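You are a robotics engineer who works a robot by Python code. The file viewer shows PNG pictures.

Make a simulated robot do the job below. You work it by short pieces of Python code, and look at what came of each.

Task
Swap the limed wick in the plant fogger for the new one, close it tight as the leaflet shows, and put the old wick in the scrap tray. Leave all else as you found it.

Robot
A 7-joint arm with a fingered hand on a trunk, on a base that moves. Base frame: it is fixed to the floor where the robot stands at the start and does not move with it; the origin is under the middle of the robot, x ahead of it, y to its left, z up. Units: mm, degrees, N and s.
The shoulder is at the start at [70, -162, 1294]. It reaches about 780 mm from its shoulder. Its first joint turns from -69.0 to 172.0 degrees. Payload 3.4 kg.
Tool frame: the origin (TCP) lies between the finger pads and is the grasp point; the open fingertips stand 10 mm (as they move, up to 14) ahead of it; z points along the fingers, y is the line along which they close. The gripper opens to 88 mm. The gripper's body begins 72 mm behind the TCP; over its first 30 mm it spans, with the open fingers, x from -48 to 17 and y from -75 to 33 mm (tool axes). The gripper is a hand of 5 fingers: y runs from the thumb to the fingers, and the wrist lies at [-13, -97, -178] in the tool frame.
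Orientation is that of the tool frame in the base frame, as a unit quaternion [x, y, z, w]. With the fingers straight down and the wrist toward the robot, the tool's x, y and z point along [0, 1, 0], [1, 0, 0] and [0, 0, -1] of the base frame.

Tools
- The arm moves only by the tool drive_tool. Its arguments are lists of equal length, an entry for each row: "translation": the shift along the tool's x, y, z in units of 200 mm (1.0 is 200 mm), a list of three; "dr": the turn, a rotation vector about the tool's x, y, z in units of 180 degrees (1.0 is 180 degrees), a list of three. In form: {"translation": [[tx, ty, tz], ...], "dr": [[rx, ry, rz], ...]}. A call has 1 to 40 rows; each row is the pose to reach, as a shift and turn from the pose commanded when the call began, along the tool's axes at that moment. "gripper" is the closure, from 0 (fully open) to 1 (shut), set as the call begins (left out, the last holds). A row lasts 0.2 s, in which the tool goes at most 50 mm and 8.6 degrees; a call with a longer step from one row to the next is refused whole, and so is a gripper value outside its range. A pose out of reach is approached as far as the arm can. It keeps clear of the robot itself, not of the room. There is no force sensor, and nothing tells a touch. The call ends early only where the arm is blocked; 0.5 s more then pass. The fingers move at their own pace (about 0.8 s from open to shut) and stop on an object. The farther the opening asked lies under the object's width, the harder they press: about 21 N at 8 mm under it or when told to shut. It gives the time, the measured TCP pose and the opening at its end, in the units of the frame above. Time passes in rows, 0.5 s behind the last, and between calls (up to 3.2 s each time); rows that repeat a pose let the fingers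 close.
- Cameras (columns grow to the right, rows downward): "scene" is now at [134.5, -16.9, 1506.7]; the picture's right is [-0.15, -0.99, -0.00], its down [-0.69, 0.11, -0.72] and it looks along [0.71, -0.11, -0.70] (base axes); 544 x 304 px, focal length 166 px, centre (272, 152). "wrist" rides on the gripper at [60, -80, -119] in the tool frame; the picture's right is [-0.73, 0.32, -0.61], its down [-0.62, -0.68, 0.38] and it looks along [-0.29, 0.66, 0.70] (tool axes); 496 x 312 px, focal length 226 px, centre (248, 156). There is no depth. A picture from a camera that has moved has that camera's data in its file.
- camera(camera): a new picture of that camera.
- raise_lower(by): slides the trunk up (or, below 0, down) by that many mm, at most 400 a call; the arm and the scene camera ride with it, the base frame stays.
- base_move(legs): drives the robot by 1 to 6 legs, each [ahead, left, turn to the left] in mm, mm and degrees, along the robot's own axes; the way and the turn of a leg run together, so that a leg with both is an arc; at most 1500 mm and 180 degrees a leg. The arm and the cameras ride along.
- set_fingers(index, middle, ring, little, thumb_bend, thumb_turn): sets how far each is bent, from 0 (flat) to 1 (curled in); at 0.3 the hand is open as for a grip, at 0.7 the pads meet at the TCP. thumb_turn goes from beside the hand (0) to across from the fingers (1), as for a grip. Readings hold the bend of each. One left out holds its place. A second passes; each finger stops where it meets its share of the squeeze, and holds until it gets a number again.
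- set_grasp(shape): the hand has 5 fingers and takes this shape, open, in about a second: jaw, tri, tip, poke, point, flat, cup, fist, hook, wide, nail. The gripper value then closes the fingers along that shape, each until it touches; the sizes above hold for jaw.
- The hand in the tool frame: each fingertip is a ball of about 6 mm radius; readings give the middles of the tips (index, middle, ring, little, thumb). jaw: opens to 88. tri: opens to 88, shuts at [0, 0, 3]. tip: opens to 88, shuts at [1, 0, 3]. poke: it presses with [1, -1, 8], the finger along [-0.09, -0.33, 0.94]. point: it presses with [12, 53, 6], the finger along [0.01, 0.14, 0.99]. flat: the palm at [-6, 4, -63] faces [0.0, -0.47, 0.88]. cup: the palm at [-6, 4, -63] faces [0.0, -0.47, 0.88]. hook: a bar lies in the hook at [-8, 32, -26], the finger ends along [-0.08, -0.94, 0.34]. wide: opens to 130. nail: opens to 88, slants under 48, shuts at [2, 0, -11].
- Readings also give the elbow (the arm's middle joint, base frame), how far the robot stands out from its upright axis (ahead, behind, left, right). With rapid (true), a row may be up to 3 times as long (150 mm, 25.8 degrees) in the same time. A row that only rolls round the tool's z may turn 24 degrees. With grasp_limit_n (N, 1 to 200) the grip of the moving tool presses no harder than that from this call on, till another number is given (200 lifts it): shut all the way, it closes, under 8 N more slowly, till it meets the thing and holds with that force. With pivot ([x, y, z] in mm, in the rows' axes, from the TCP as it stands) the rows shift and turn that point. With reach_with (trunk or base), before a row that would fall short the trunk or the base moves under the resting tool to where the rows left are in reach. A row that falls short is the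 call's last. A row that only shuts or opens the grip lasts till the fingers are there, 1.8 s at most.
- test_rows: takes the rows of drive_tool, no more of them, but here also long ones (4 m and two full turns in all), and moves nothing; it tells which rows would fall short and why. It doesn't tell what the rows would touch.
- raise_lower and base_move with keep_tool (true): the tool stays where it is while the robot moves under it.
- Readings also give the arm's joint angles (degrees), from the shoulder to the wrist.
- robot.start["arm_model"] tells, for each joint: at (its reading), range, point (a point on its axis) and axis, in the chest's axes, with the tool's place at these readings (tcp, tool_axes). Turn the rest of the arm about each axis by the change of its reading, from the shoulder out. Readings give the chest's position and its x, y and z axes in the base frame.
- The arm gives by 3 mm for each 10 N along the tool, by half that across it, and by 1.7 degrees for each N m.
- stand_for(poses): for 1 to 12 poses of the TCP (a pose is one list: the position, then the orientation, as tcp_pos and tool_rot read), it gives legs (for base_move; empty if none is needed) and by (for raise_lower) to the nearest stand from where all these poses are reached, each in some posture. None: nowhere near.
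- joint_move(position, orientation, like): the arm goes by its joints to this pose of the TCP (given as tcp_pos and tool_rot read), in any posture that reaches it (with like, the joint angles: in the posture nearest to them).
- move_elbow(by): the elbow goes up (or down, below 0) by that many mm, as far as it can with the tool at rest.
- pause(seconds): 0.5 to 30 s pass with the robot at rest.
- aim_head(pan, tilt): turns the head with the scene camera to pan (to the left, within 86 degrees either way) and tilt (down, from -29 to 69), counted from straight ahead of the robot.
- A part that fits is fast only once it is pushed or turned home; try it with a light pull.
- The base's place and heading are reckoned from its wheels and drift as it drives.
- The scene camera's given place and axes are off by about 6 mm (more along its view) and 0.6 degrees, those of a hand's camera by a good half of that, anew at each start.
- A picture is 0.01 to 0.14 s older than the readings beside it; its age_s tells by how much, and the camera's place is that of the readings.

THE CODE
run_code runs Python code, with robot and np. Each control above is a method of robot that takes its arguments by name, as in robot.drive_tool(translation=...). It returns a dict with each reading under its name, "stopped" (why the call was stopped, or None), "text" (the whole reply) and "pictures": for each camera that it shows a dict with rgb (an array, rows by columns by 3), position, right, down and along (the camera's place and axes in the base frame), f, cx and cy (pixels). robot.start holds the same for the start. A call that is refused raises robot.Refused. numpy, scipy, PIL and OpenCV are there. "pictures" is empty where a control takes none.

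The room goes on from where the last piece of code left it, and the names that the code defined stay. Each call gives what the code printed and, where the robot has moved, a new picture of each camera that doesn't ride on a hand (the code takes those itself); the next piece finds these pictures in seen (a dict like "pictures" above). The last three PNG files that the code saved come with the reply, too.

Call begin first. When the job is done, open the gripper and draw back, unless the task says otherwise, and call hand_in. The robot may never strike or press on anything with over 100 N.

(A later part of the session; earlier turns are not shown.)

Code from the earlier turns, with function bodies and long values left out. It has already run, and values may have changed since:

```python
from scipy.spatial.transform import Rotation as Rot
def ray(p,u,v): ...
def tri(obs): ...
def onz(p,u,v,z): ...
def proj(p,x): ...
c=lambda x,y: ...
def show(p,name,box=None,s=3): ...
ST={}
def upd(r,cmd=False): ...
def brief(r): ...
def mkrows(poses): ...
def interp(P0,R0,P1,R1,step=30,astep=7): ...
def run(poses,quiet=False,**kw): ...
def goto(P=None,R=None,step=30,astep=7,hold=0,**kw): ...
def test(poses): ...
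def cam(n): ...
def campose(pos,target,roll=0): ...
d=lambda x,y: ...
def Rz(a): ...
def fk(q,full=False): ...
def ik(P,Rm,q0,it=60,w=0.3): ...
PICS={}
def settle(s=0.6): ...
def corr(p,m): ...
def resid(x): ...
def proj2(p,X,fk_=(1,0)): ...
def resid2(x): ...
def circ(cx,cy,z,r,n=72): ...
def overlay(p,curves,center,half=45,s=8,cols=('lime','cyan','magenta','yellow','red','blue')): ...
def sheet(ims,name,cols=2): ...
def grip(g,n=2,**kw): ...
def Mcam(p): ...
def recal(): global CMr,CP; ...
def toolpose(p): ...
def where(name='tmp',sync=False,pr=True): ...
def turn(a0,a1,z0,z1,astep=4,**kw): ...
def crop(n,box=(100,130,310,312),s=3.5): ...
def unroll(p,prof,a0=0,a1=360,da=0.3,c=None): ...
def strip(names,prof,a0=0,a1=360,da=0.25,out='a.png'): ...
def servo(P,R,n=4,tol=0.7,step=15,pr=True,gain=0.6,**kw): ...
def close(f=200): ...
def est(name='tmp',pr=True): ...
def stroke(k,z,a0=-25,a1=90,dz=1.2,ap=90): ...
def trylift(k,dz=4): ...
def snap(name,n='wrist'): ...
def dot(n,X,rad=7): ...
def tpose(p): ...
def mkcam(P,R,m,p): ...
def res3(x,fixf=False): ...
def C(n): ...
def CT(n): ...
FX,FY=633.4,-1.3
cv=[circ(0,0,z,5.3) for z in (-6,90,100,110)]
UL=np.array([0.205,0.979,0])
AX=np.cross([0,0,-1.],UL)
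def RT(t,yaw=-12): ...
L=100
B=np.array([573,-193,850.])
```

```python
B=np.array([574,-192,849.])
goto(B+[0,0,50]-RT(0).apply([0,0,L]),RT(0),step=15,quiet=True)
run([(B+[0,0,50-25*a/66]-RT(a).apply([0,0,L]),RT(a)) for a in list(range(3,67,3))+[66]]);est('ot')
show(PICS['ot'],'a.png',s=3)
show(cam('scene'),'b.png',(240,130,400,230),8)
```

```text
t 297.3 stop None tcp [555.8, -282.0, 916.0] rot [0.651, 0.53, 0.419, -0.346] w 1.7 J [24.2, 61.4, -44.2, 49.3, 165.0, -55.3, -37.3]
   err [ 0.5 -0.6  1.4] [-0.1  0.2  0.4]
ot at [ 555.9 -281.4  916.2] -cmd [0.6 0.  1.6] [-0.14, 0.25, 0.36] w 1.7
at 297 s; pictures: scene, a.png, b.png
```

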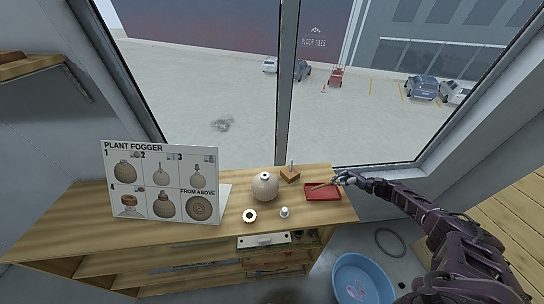

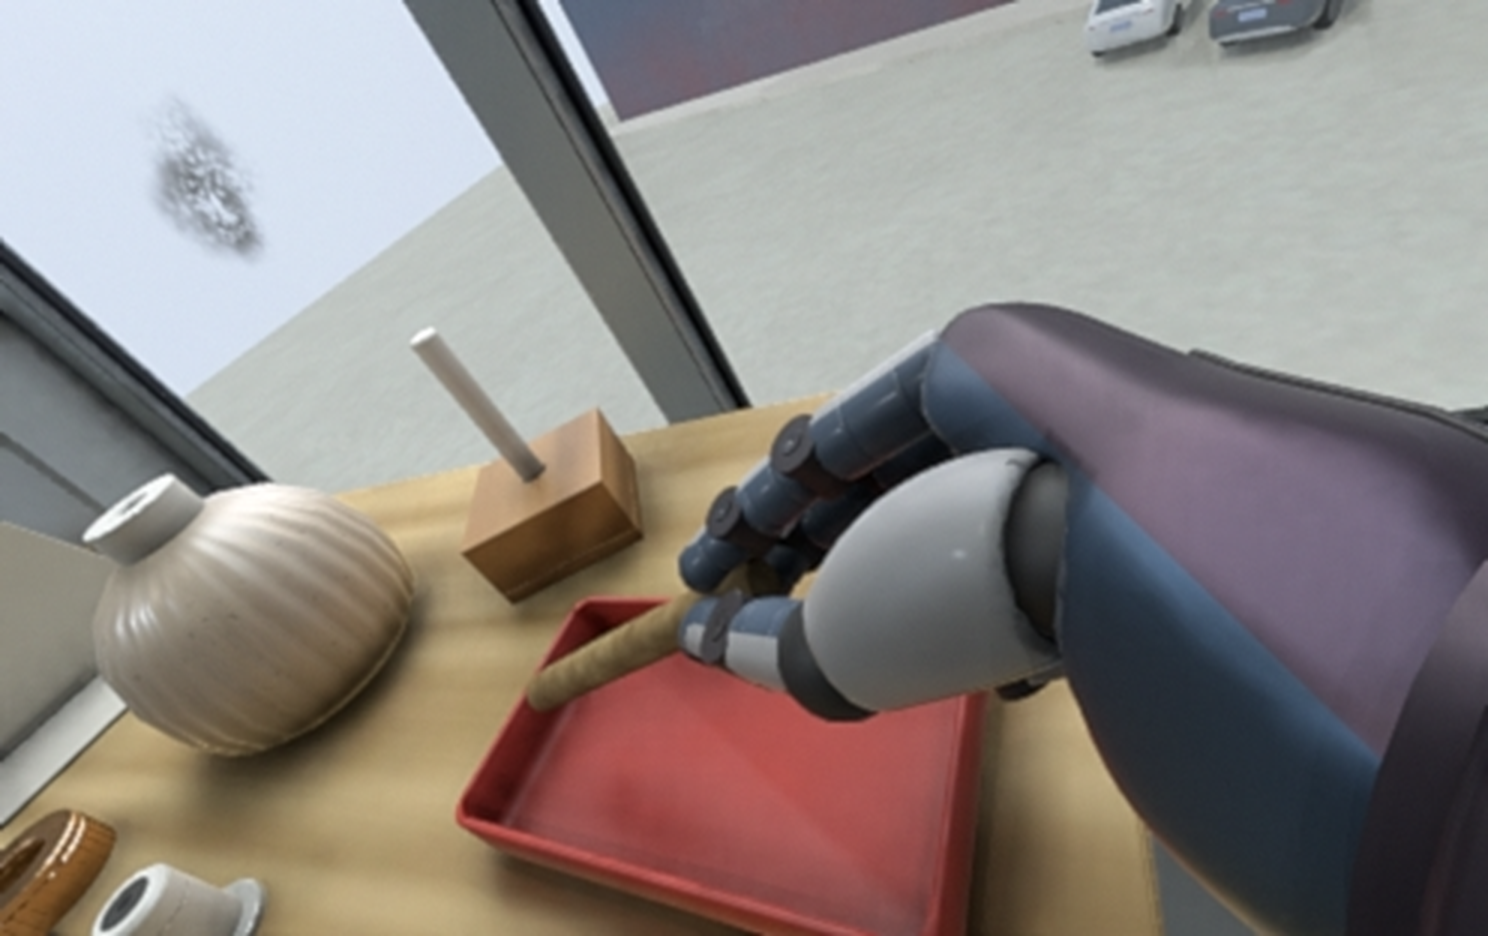

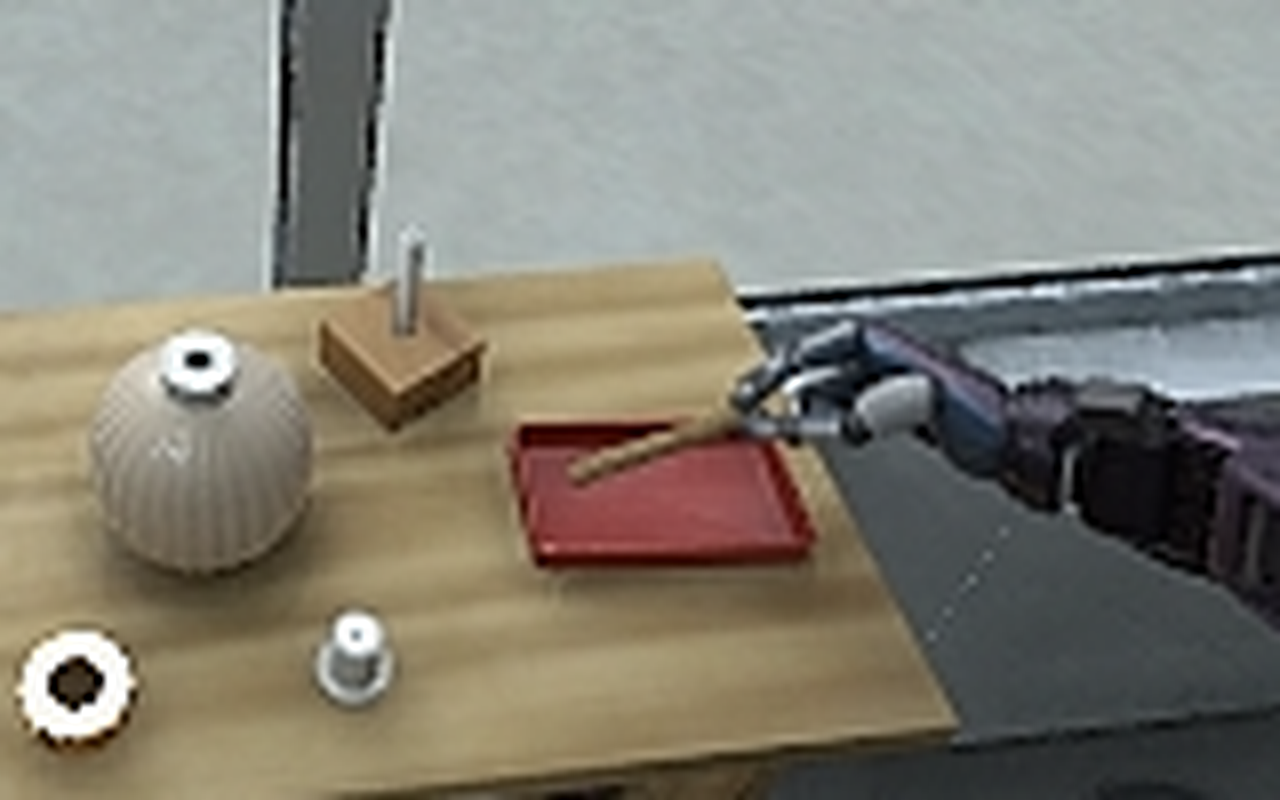

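```python
P=ST['cp'].copy()+UL*3
goto([P[0],P[1],892],step=5,hold=1,quiet=True);est('ot1')
goto([P[0],P[1],882],step=2,hold=1,quiet=True);est('ot2')
sheet([crop(n,(140,160,340,312),3.7) for n in ('ot1','ot2')],'a.png')
show(cam('scene'),'b.png',(280,160,380,220),10)
```

```text
ot1 at [ 556.  -278.4  893.4] -cmd [0.1 0.1 1.4] [-0.24, 0.27, 0.45] w 1.7
ot2 at [ 556.7 -278.8  884.3] -cmd [ 0.8 -0.3  2.3] [-0.18, 0.22, 0.42] w 1.7
at 300 s; pictures: scene, a.png, b.png
```

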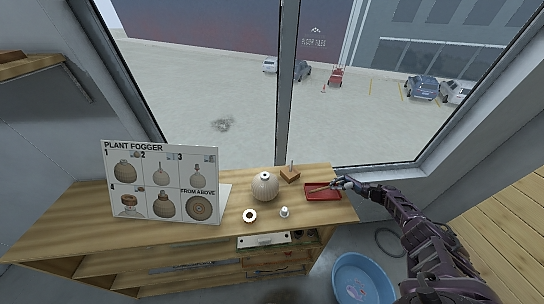

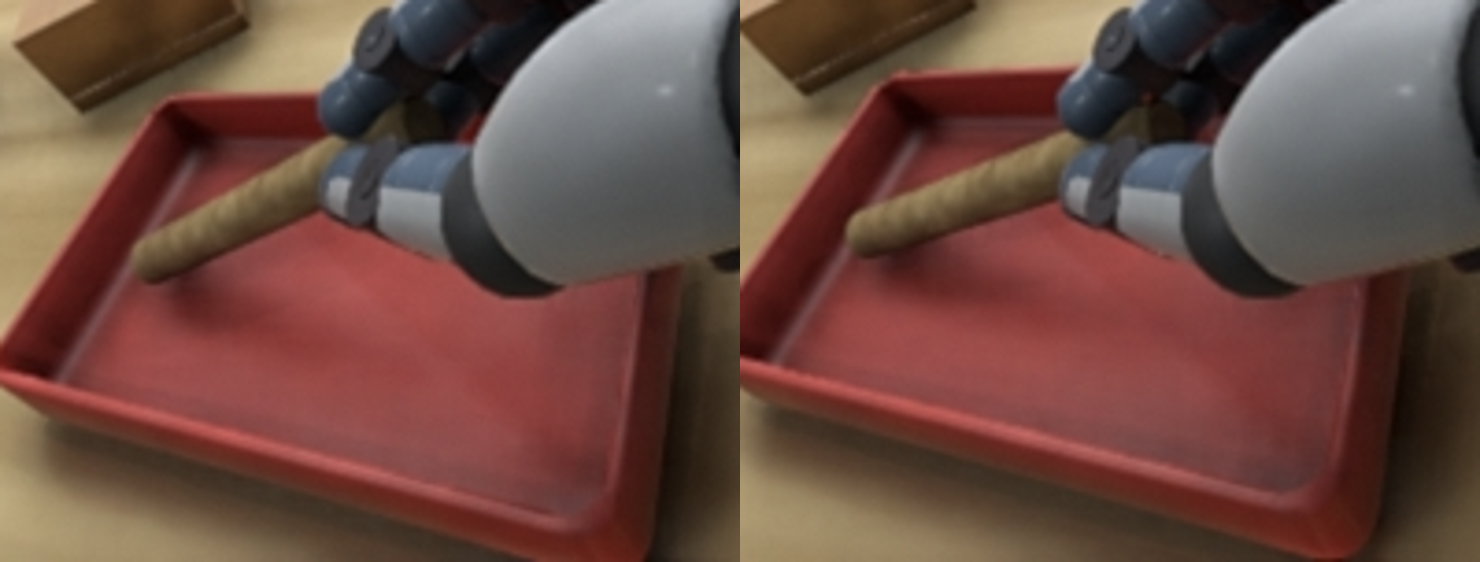

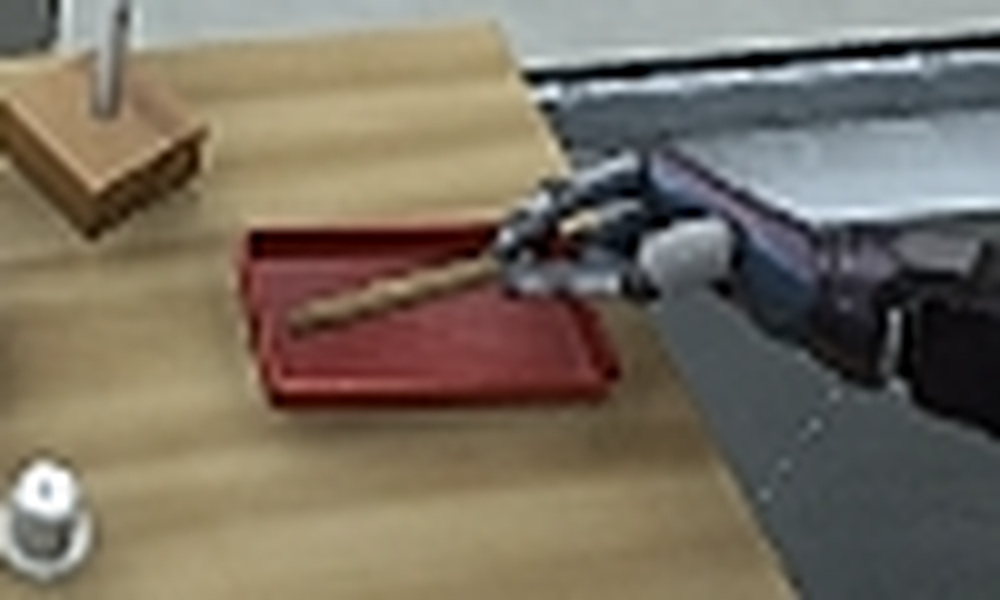

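```python
goto([P[0],P[1],879],step=2,quiet=True)
grip(0.78,n=3);grip(0.6,n=3);est('ot3')
goto([P[0],P[1],930],step=10,hold=1,quiet=True);est('ot4')
sheet([crop(n,(120,160,340,312),3.4) for n in ('ot3','ot4')],'a.png')
```

```text
g 0.78 w 19.1 tips [[8.3, 15.5, 3.4], [-8.1, 16.8, 4.7], [-21.4, -6.3, -47.2], [-30.2, -7.1, -52.1], [-0.4, -16.8, 3.3]] bend [0.61, 0.61, 0.95, 0.96, 0.61, 1.0] None
g 0.6 w 34.5 tips [[6.7, 22.5, 2.8], [-7.2, 23.9, 2.6], [-21.4, -6.3, -47.2], [-30.2, -7.1, -52.1], [0.6, -23.7, 3.0]] bend [0.55, 0.54, 0.95, 0.96, 0.55, 1.0] None
ot3 at [ 556.  -278.4  879.8] -cmd [0.1 0.1 0.8] [-0.2, 0.31, 0.39] w 34.5
ot4 at [ 555.9 -278.   931.9] -cmd [0.  0.5 1.9] [-0.28, 0.21, 0.31] w 34.5
at 305 s; pictures: scene, a.png
```

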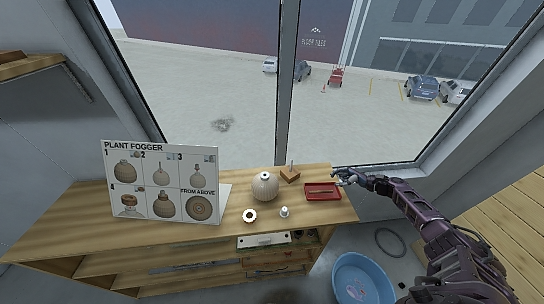

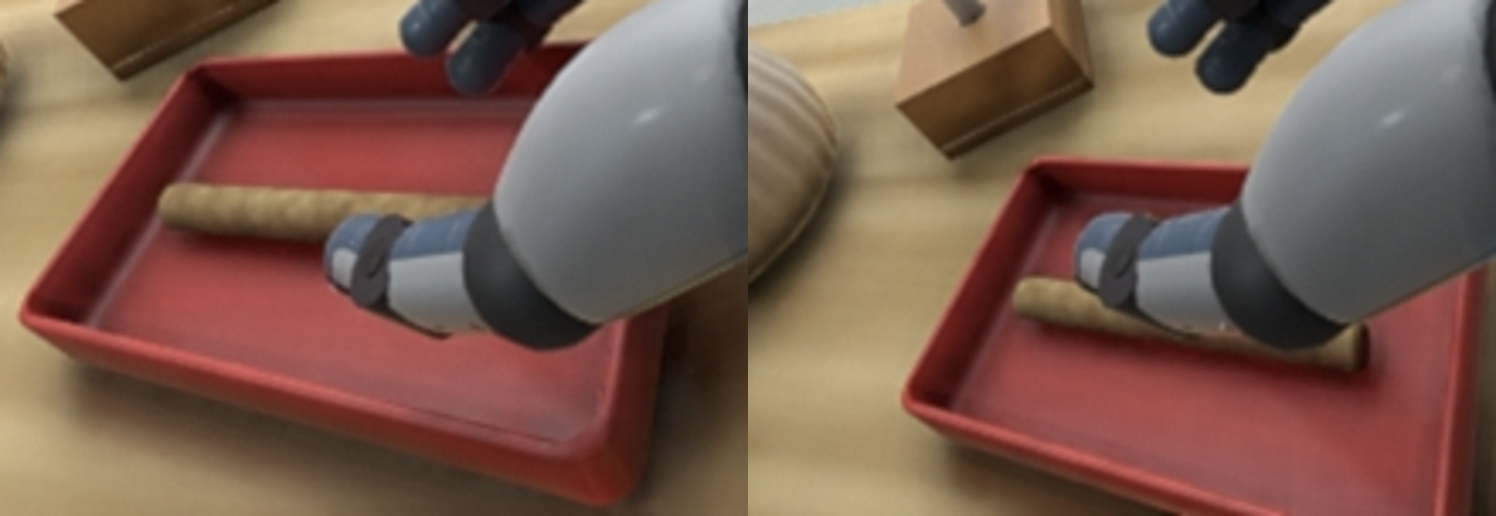

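```python
def vline(obs):
    A=[];b=[]
    for n,(u,v) in obs:
        o,d=ray(C(n),u/3,v/3);nn=np.array([-d[1],d[0]]);nn/=np.linalg.norm(nn);A.append(nn);b.append(nn@o[:2])
    return np.linalg.lstsq(np.array(A),np.array(b),rcond=None)[0]
print('post L',vline([('w2',(700,345)),('w6',(650,190)),('w4',(1200,250)),('ot',(520,170))]),'post R',vline([('w2',(1100,185)),('w6',(800,200)),('w1',(750,185)),('ot',(640,215))]))
goto([570,-260,1020],RT(40),step=15,quiet=True)
goto([600,-220,1030],Rz(0),step=15,hold=1,quiet=True);est('n0')
WX,WY=689.3,-135.8
goto([WX-10,WY,995],Rz(0),step=15,hold=1,quiet=True);est('n1')
goto([WX,WY,985],Rz(70),step=15,hold=1,quiet=True);est('n2')
goto([WX,WY,985],Rz(45),step=15,hold=1,quiet=True);est('n3')
cv=[circ(WX,WY,952,5),circ(WX,WY,874,5)]
sheet([overlay(C(n),cv,[WX,WY,920],half=50,s=6) for n in ('n0','n1','n2','n3','ot','ot4')],'b.png',cols=3)
```

```text
post L [ 868.4 -111.9] post R [ 850.7 -173. ]
n0 at [ 600.2 -219.3 1031.4] -cmd [0.2 0.7 1.4] [-0.3, 0.2, 0.14] w 34.5
n1 at [ 679.3 -135.6  995.5] -cmd [0.  0.2 0.5] [-0.21, 0.28, 0.18] w 34.5
n2 at [ 690.4 -135.8  985.9] -cmd [1.1 0.  0.9] [-0.03, 0.39, 0.08] w 34.5
n3 at [ 690.  -135.4  986.2] -cmd [0.7 0.4 1.2] [-0.29, -0.07, 0.11] w 34.5
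at 315 s; pictures: scene, b.png
```

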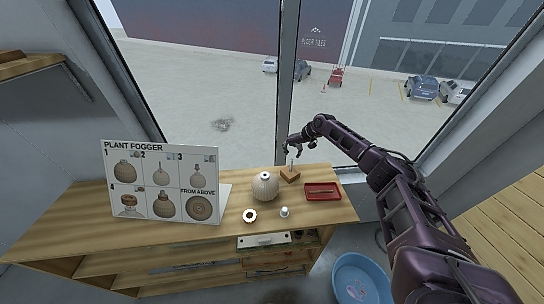

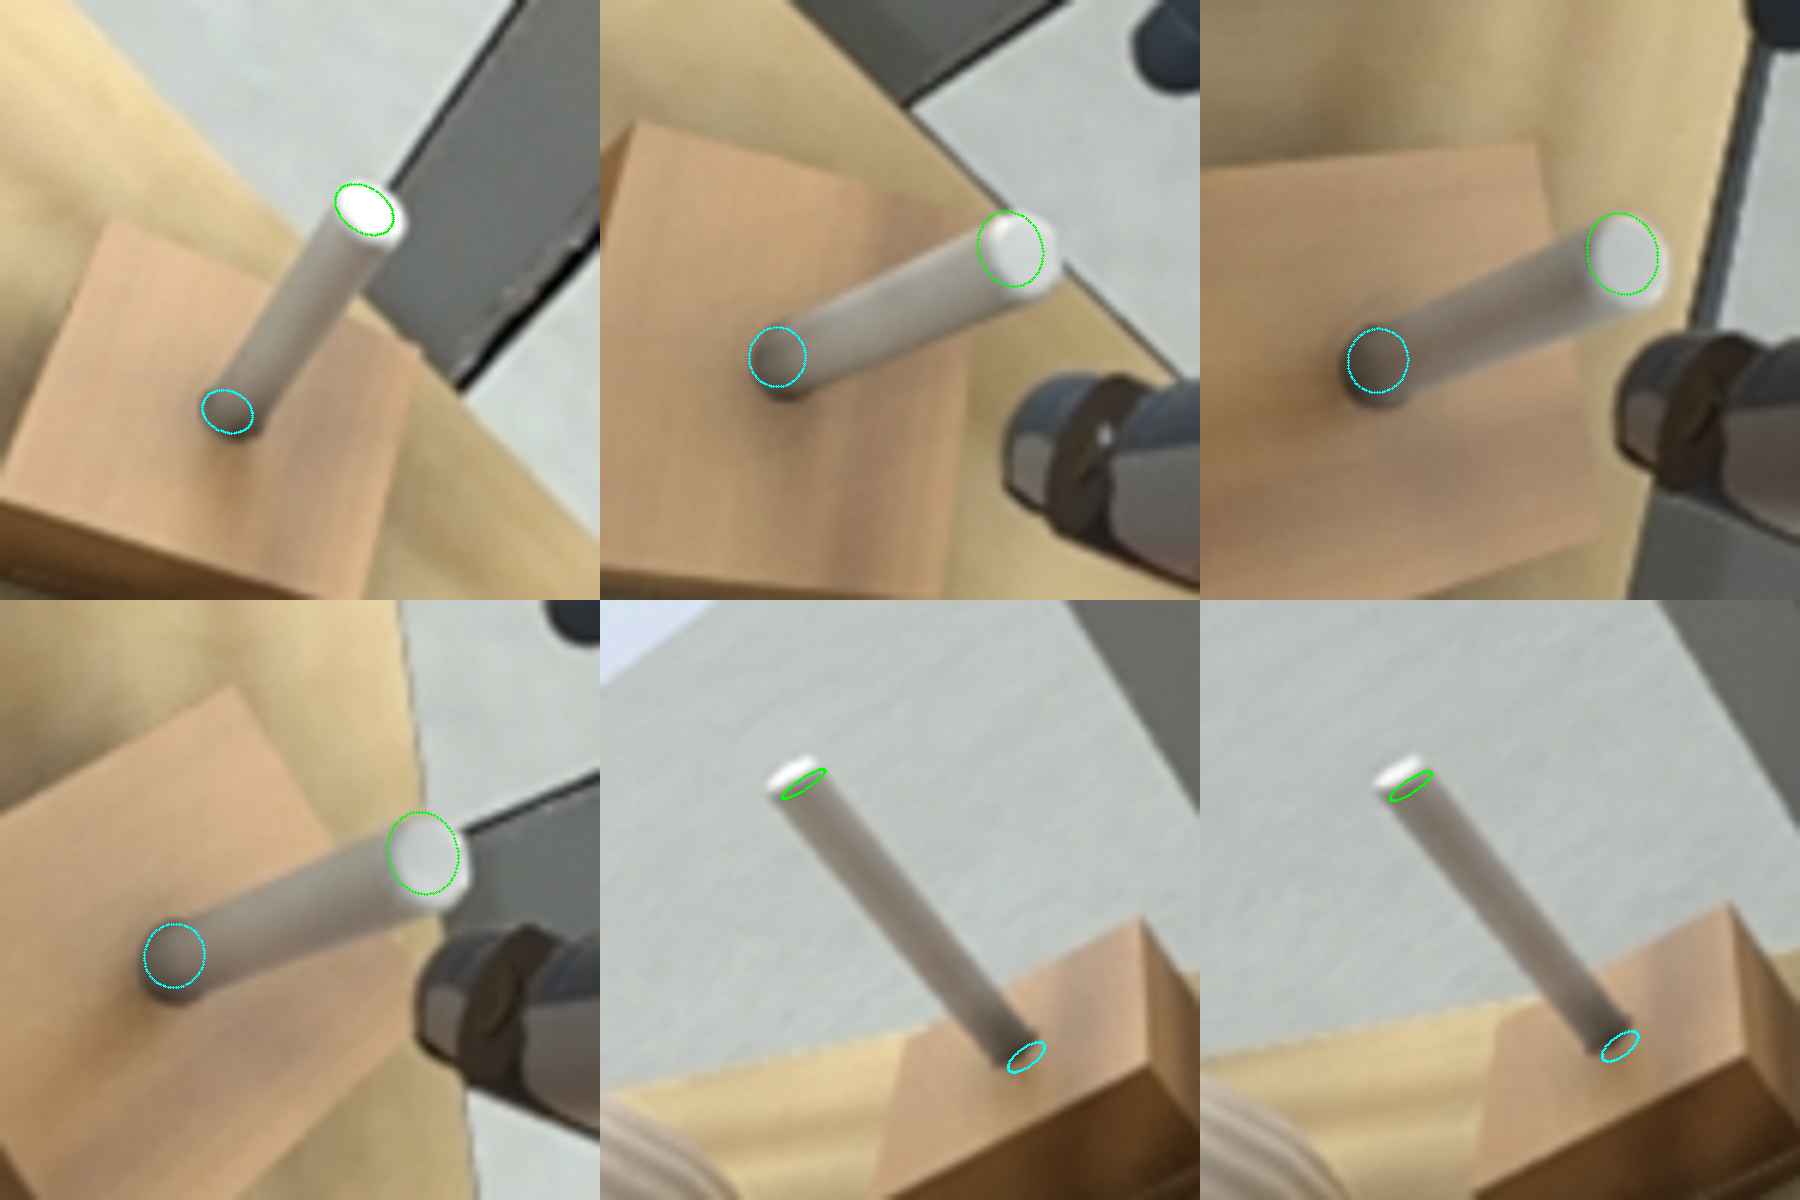

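```python
WX,WY=688.4,-136.7
goto([WX,WY,944.5],step=8,hold=1,quiet=True);est('nw0')
run([(ST['cp'],ST['cR'])]*2,quiet=True,gripper=0.76);est('nw1')
cv=[circ(0,0,-8.5,5.3),circ(0,0,70,5.3)]
sheet([overlay(CT(n),cv,[0,0,25],half=55,s=7) for n in ('nw0','nw1')],'a.png')
```

```text
nw0 at [ 687.8 -136.7  945.7] -cmd [-0.6  0.   1.2] [-0.19, 0.11, 0.2] w 34.5
nw1 at [ 687.9 -136.5  945.9] -cmd [-0.5  0.2  1.4] [-0.2, 0.1, 0.22] w 21.8
at 318 s; pictures: scene, a.png
```

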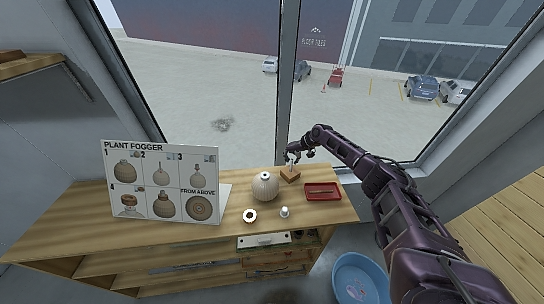

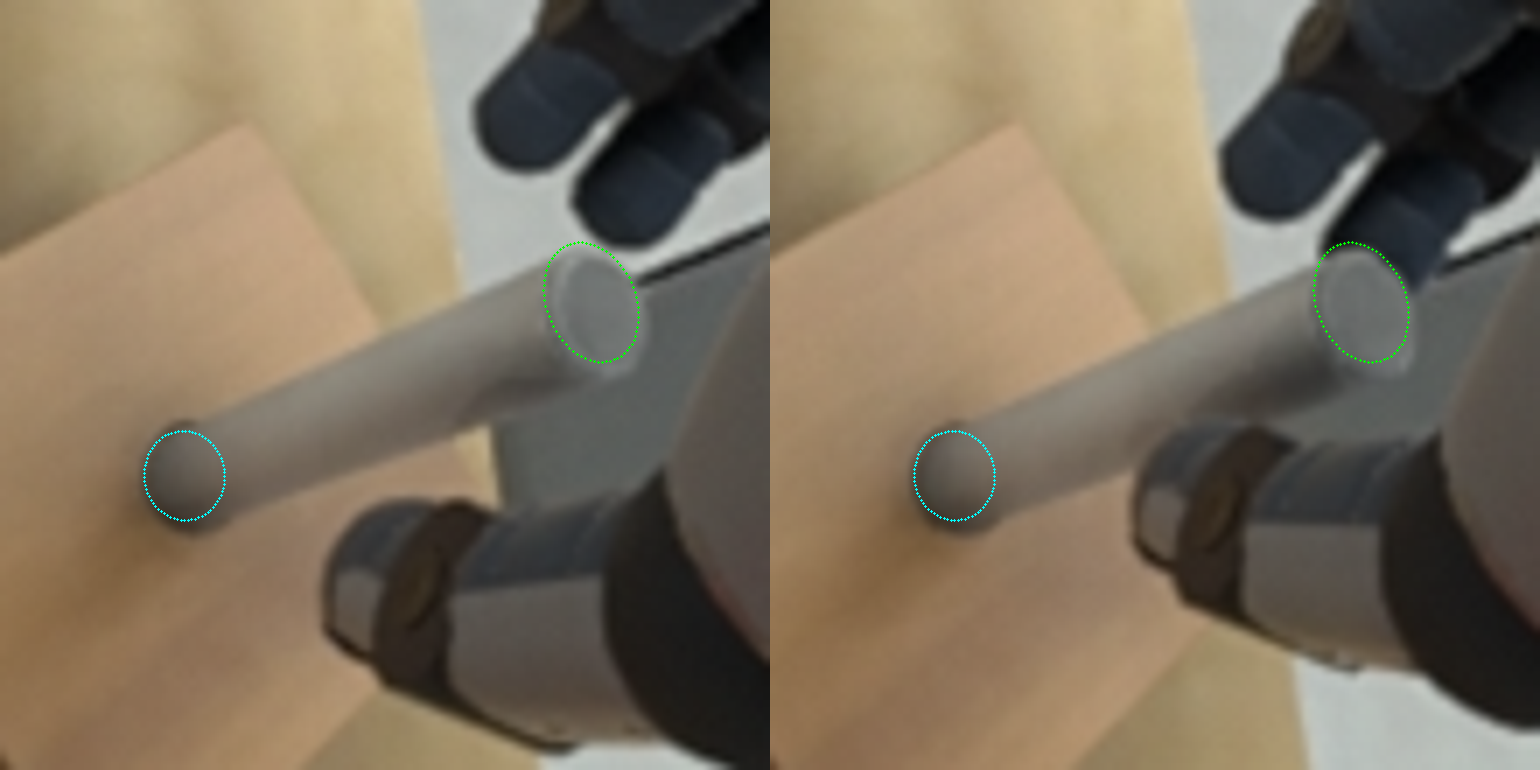

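```python
grip(1.0,n=4,grasp_limit_n=4);est('nw2')
grip(1.0,n=8,grasp_limit_n=8);est('nw3')
goto([WX,WY,960],step=3,hold=1,quiet=True);est('nw4')
goto([WX,WY,995],step=4,hold=1,quiet=True);est('nw5')
cv=[circ(0,0,-8.5,5.3),circ(0,0,98,5.3)]
sheet([overlay(CT(n),cv,[0,0,35],half=55,s=7) for n in ('nw2','nw3','nw4','nw5')],'a.png')
```

```text
g 1.0 w 4.8 tips [[8.1, 6.5, 2.6], [-6.8, 8.0, 4.2], [-21.6, -5.8, -49.8], [-30.4, -6.9, -55.0], [0.4, -10.8, 3.2]] bend [0.7, 0.68, 0.98, 0.99, 0.67, 1.0] None
nw2 at [ 687.8 -136.5  945.9] -cmd [-0.6  0.2  1.4] [-0.2, 0.1, 0.22] w 4.8
g 1.0 w 4.0 tips [[8.3, 5.8, 3.7], [-6.8, 8.0, 4.2], [-21.3, -4.1, -54.7], [-31.0, -5.5, -60.1], [0.5, -10.2, 2.6]] bend [0.7, 0.68, 1.0, 1.0, 0.67, 1.0] None
nw3 at [ 687.9 -136.6  945.9] -cmd [-0.5  0.1  1.4] [-0.2, 0.09, 0.21] w 4.0
nw4 at [ 687.8 -135.7  960.4] -cmd [-0.6  1.   0.4] [-0.18, 0.05, 0.23] w 4.9
nw5 at [ 689.1 -136.5  996.2] -cmd [0.7 0.2 1.2] [-0.19, 0.05, 0.21] w 4.8
at 326 s; pictures: scene, a.png
```

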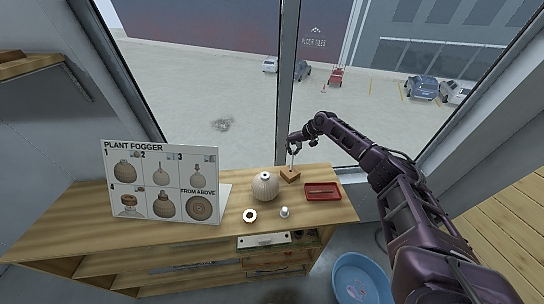

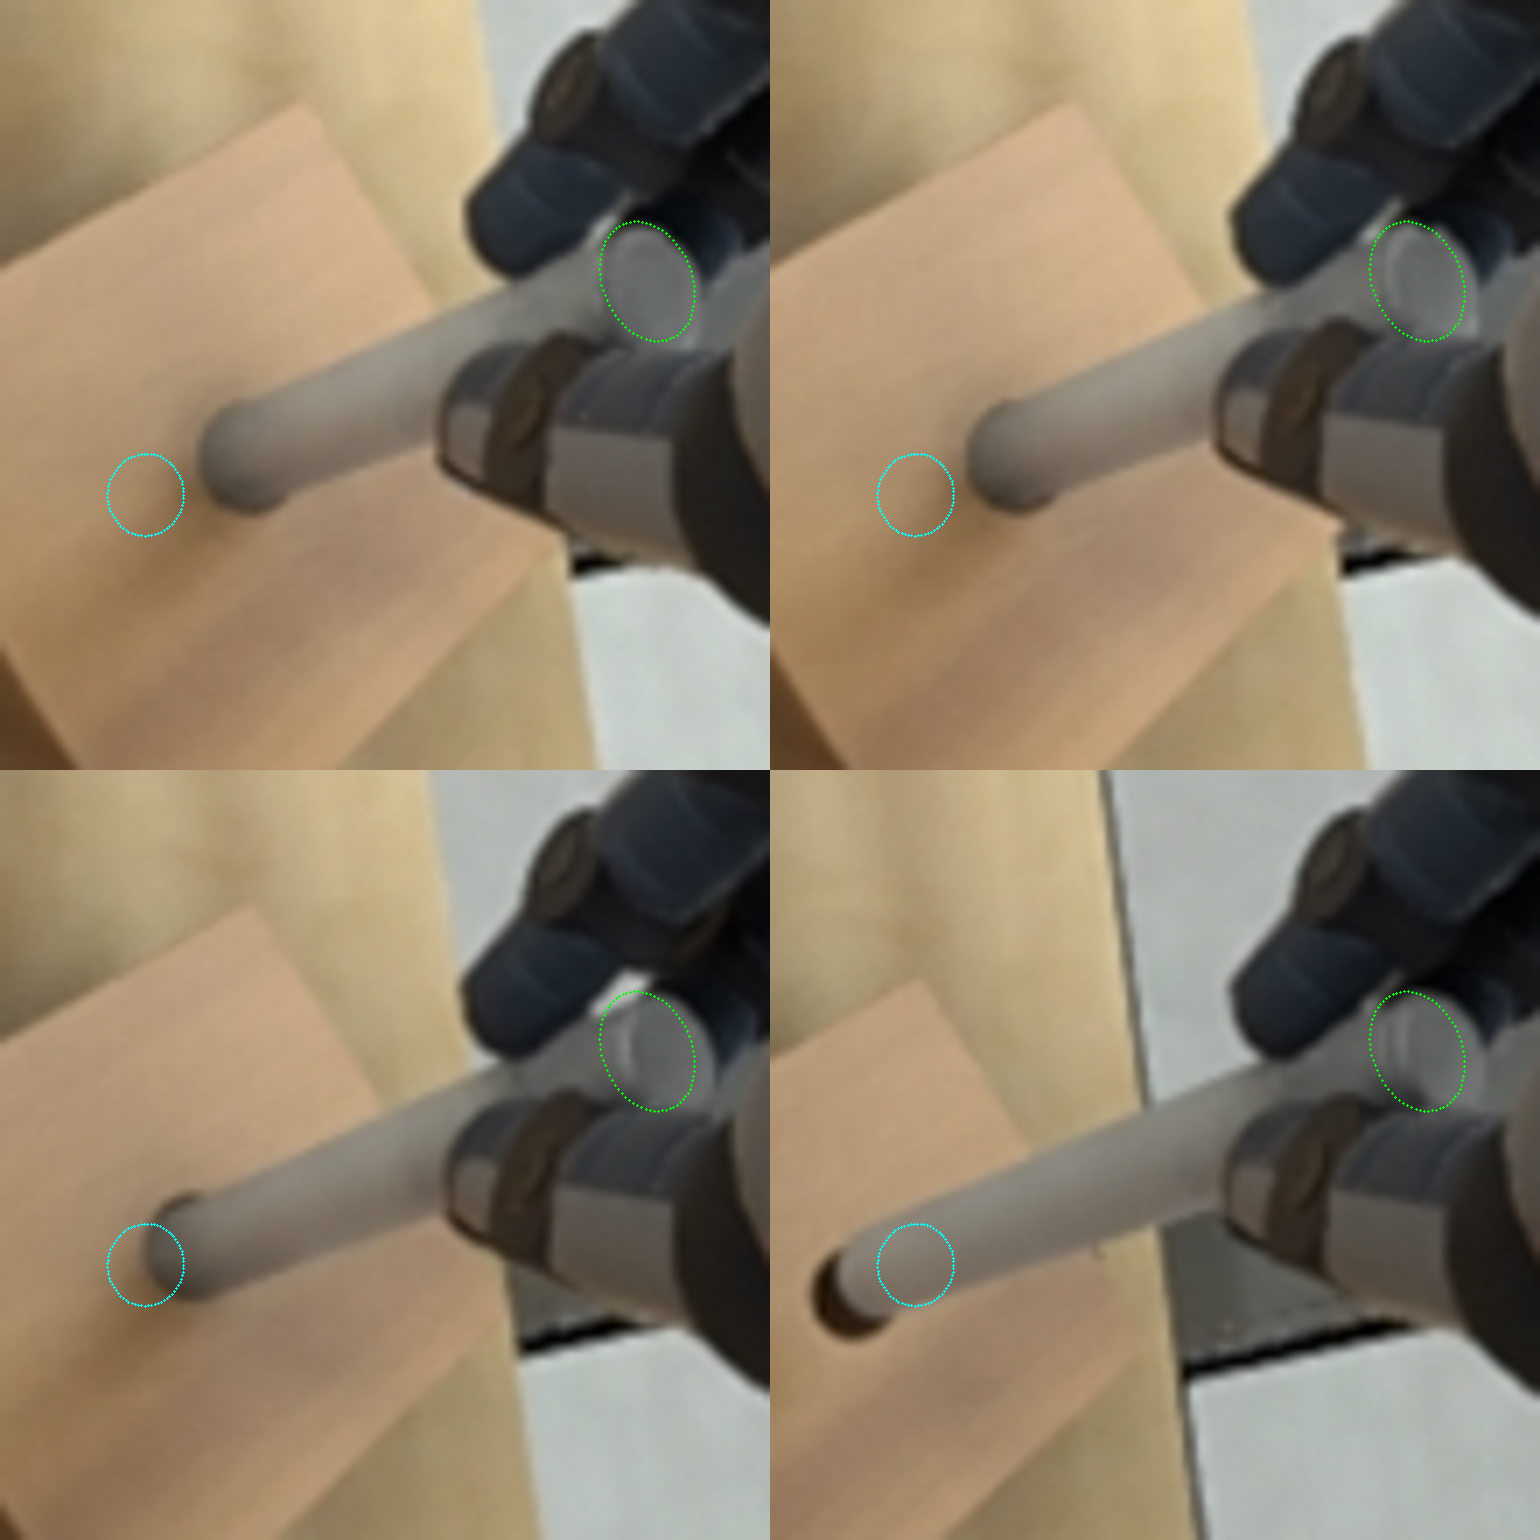

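```python
goto([WX,WY,1085],step=10,quiet=True)
t=test([([560,-120,1130],Rz(45)),([520,-100,1200],Rz(45)),([520,-100,1200],Rz(-20)),([520,-100,1200],Rz(45)),([520,-100,1200],Rz(95))])
print(ST['r']['chest position'])
p=C('ot4');show(p,'a.png',(170,210,330,290),9)
p=C('n0');show(p,'b.png',s=3)
```

```text
every row is in reach
fingertips at the last pose, as now bent (base frame): [[513.0, -95.0, 1197.0], [526.0, -91.0, 1197.0], [541.0, -102.0, 1255.0], [551.0, -102.0, 1259.0], [521.0, -110.0, 1199.0]]
[71.5, 105.8, 1251.7]
at 328 s; pictures: scene, a.png, b.png
```

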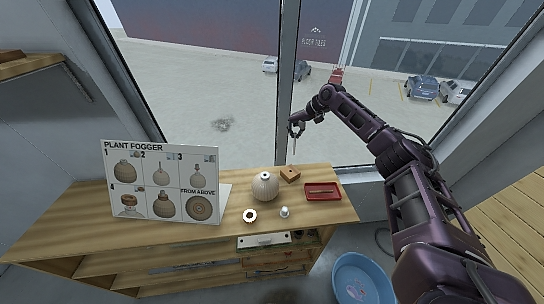

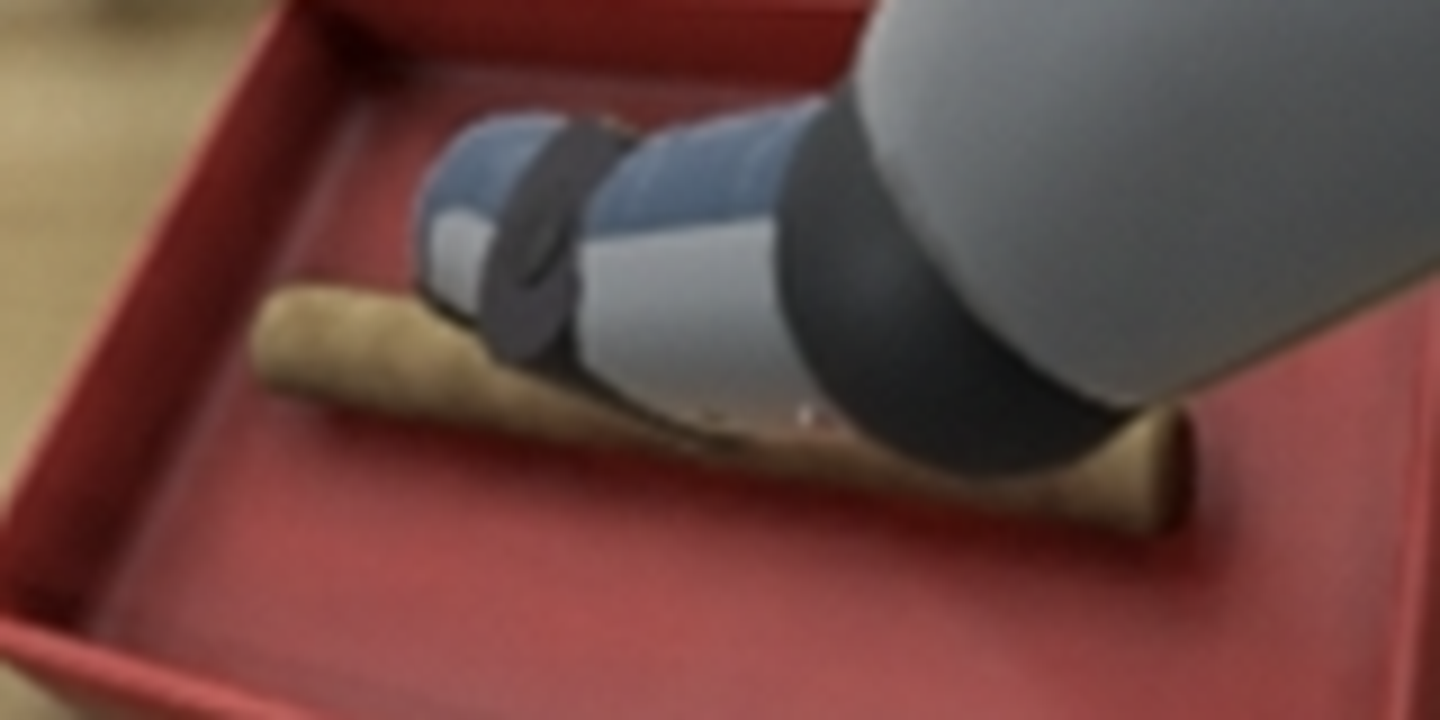

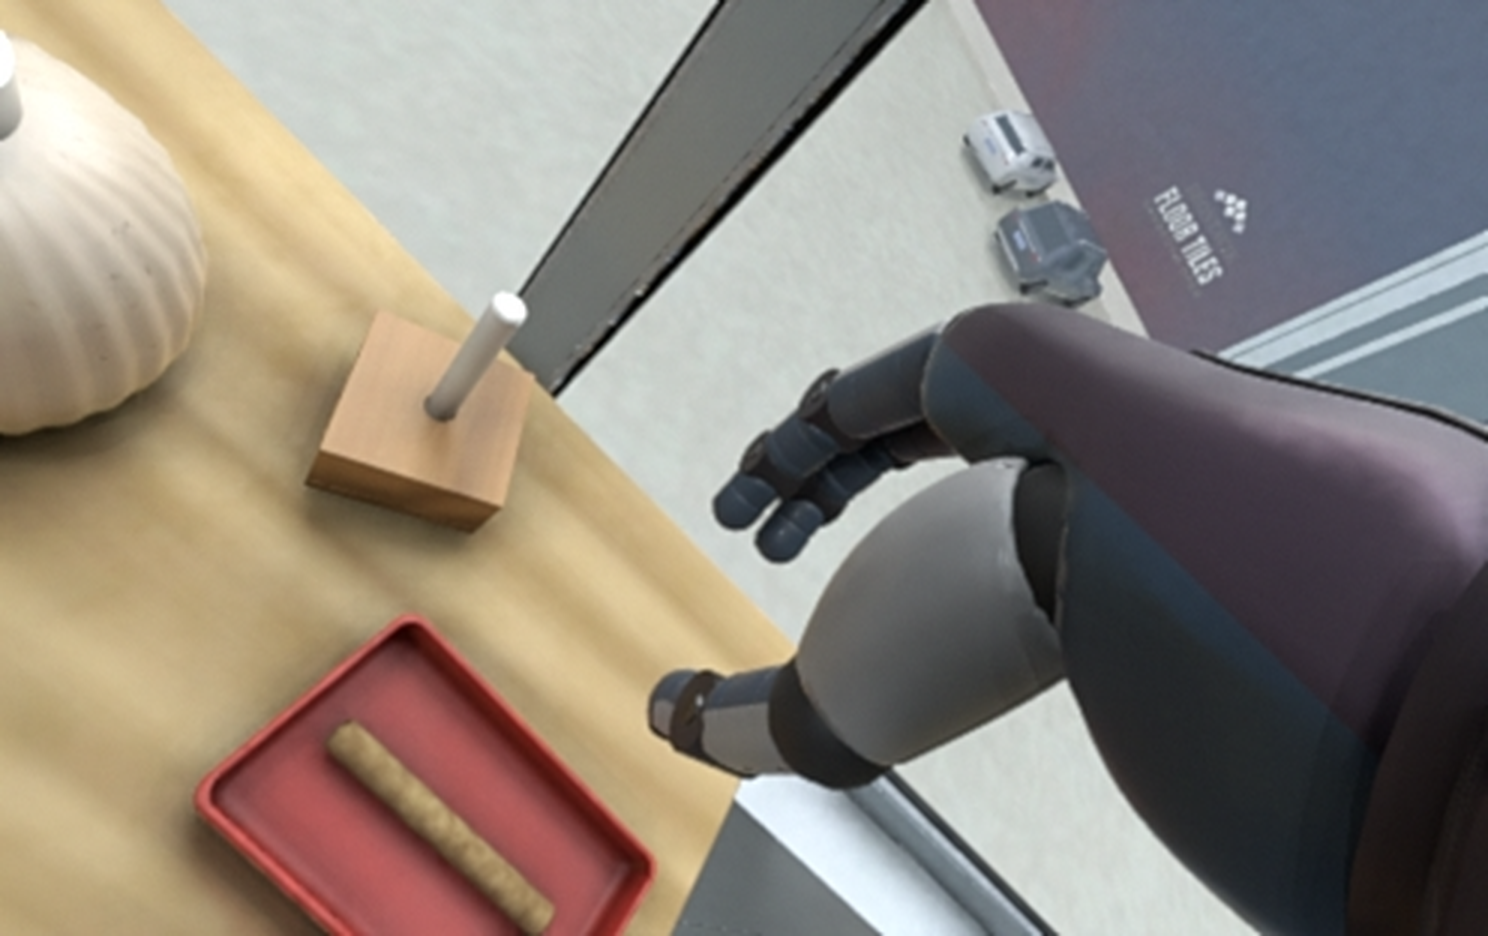

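```python
a,ra=tri([(C('ot4'),170+275/9,210+335/9),(C('n0'),337/3,732/3)]);b,rb=tri([(C('ot4'),170+1172/9,210+465/9),(C('n0'),541/3,925/3)])
print(a,b,ra,rb,np.linalg.norm(a-b))
goto([560,-120,1130],step=15,quiet=True)
goto([520,-60,1200],step=15,hold=1,quiet=True)
ims=[];ims2=[]
for a_ in (45,-15,95,45):
    goto(None,Rz(a_),astep=5,hold=1,quiet=True);est('nm%d'%a_);p=snap('sm%d'%a_,'scene')
    P_,R_=tpose(PICS['nm%d'%a_])
    ims.append(overlay(p,[[P_+R_.apply([0,0,z]) for z in range(-10,101,10)]],P_+[0,0,-40],half=35,s=10))
    ims2.append(overlay(CT('nm%d'%a_),cv,[0,0,35],half=55,s=7))
sheet(ims,'a.png');sheet(ims2,'b.png')
```

```text
[ 572.9 -185.8  853.2] [ 552.  -289.   851.6] [0.2 0.2] [0.6 0.6] 105.27190052388201
nm45 at [ 519.7  -58.9 1199.2] -cmd [-0.3  1.1 -0.8] [-0.22, 0.08, 0.2] w 5.3
nm-15 at [ 519.3  -59.  1200.7] -cmd [-0.7  1.   0.7] [0.02, 0.04, -0.03] w 3.1
nm95 at [ 520.7  -59.  1199.9] -cmd [ 0.7  1.  -0.1] [-0.08, 0.02, 0.28] w 3.4
nm45 at [ 519.   -60.  1200.3] -cmd [-1.  -0.   0.3] [0.24, 0.05, 0.18] w 3.2
at 344 s; pictures: scene, a.png, b.png
```

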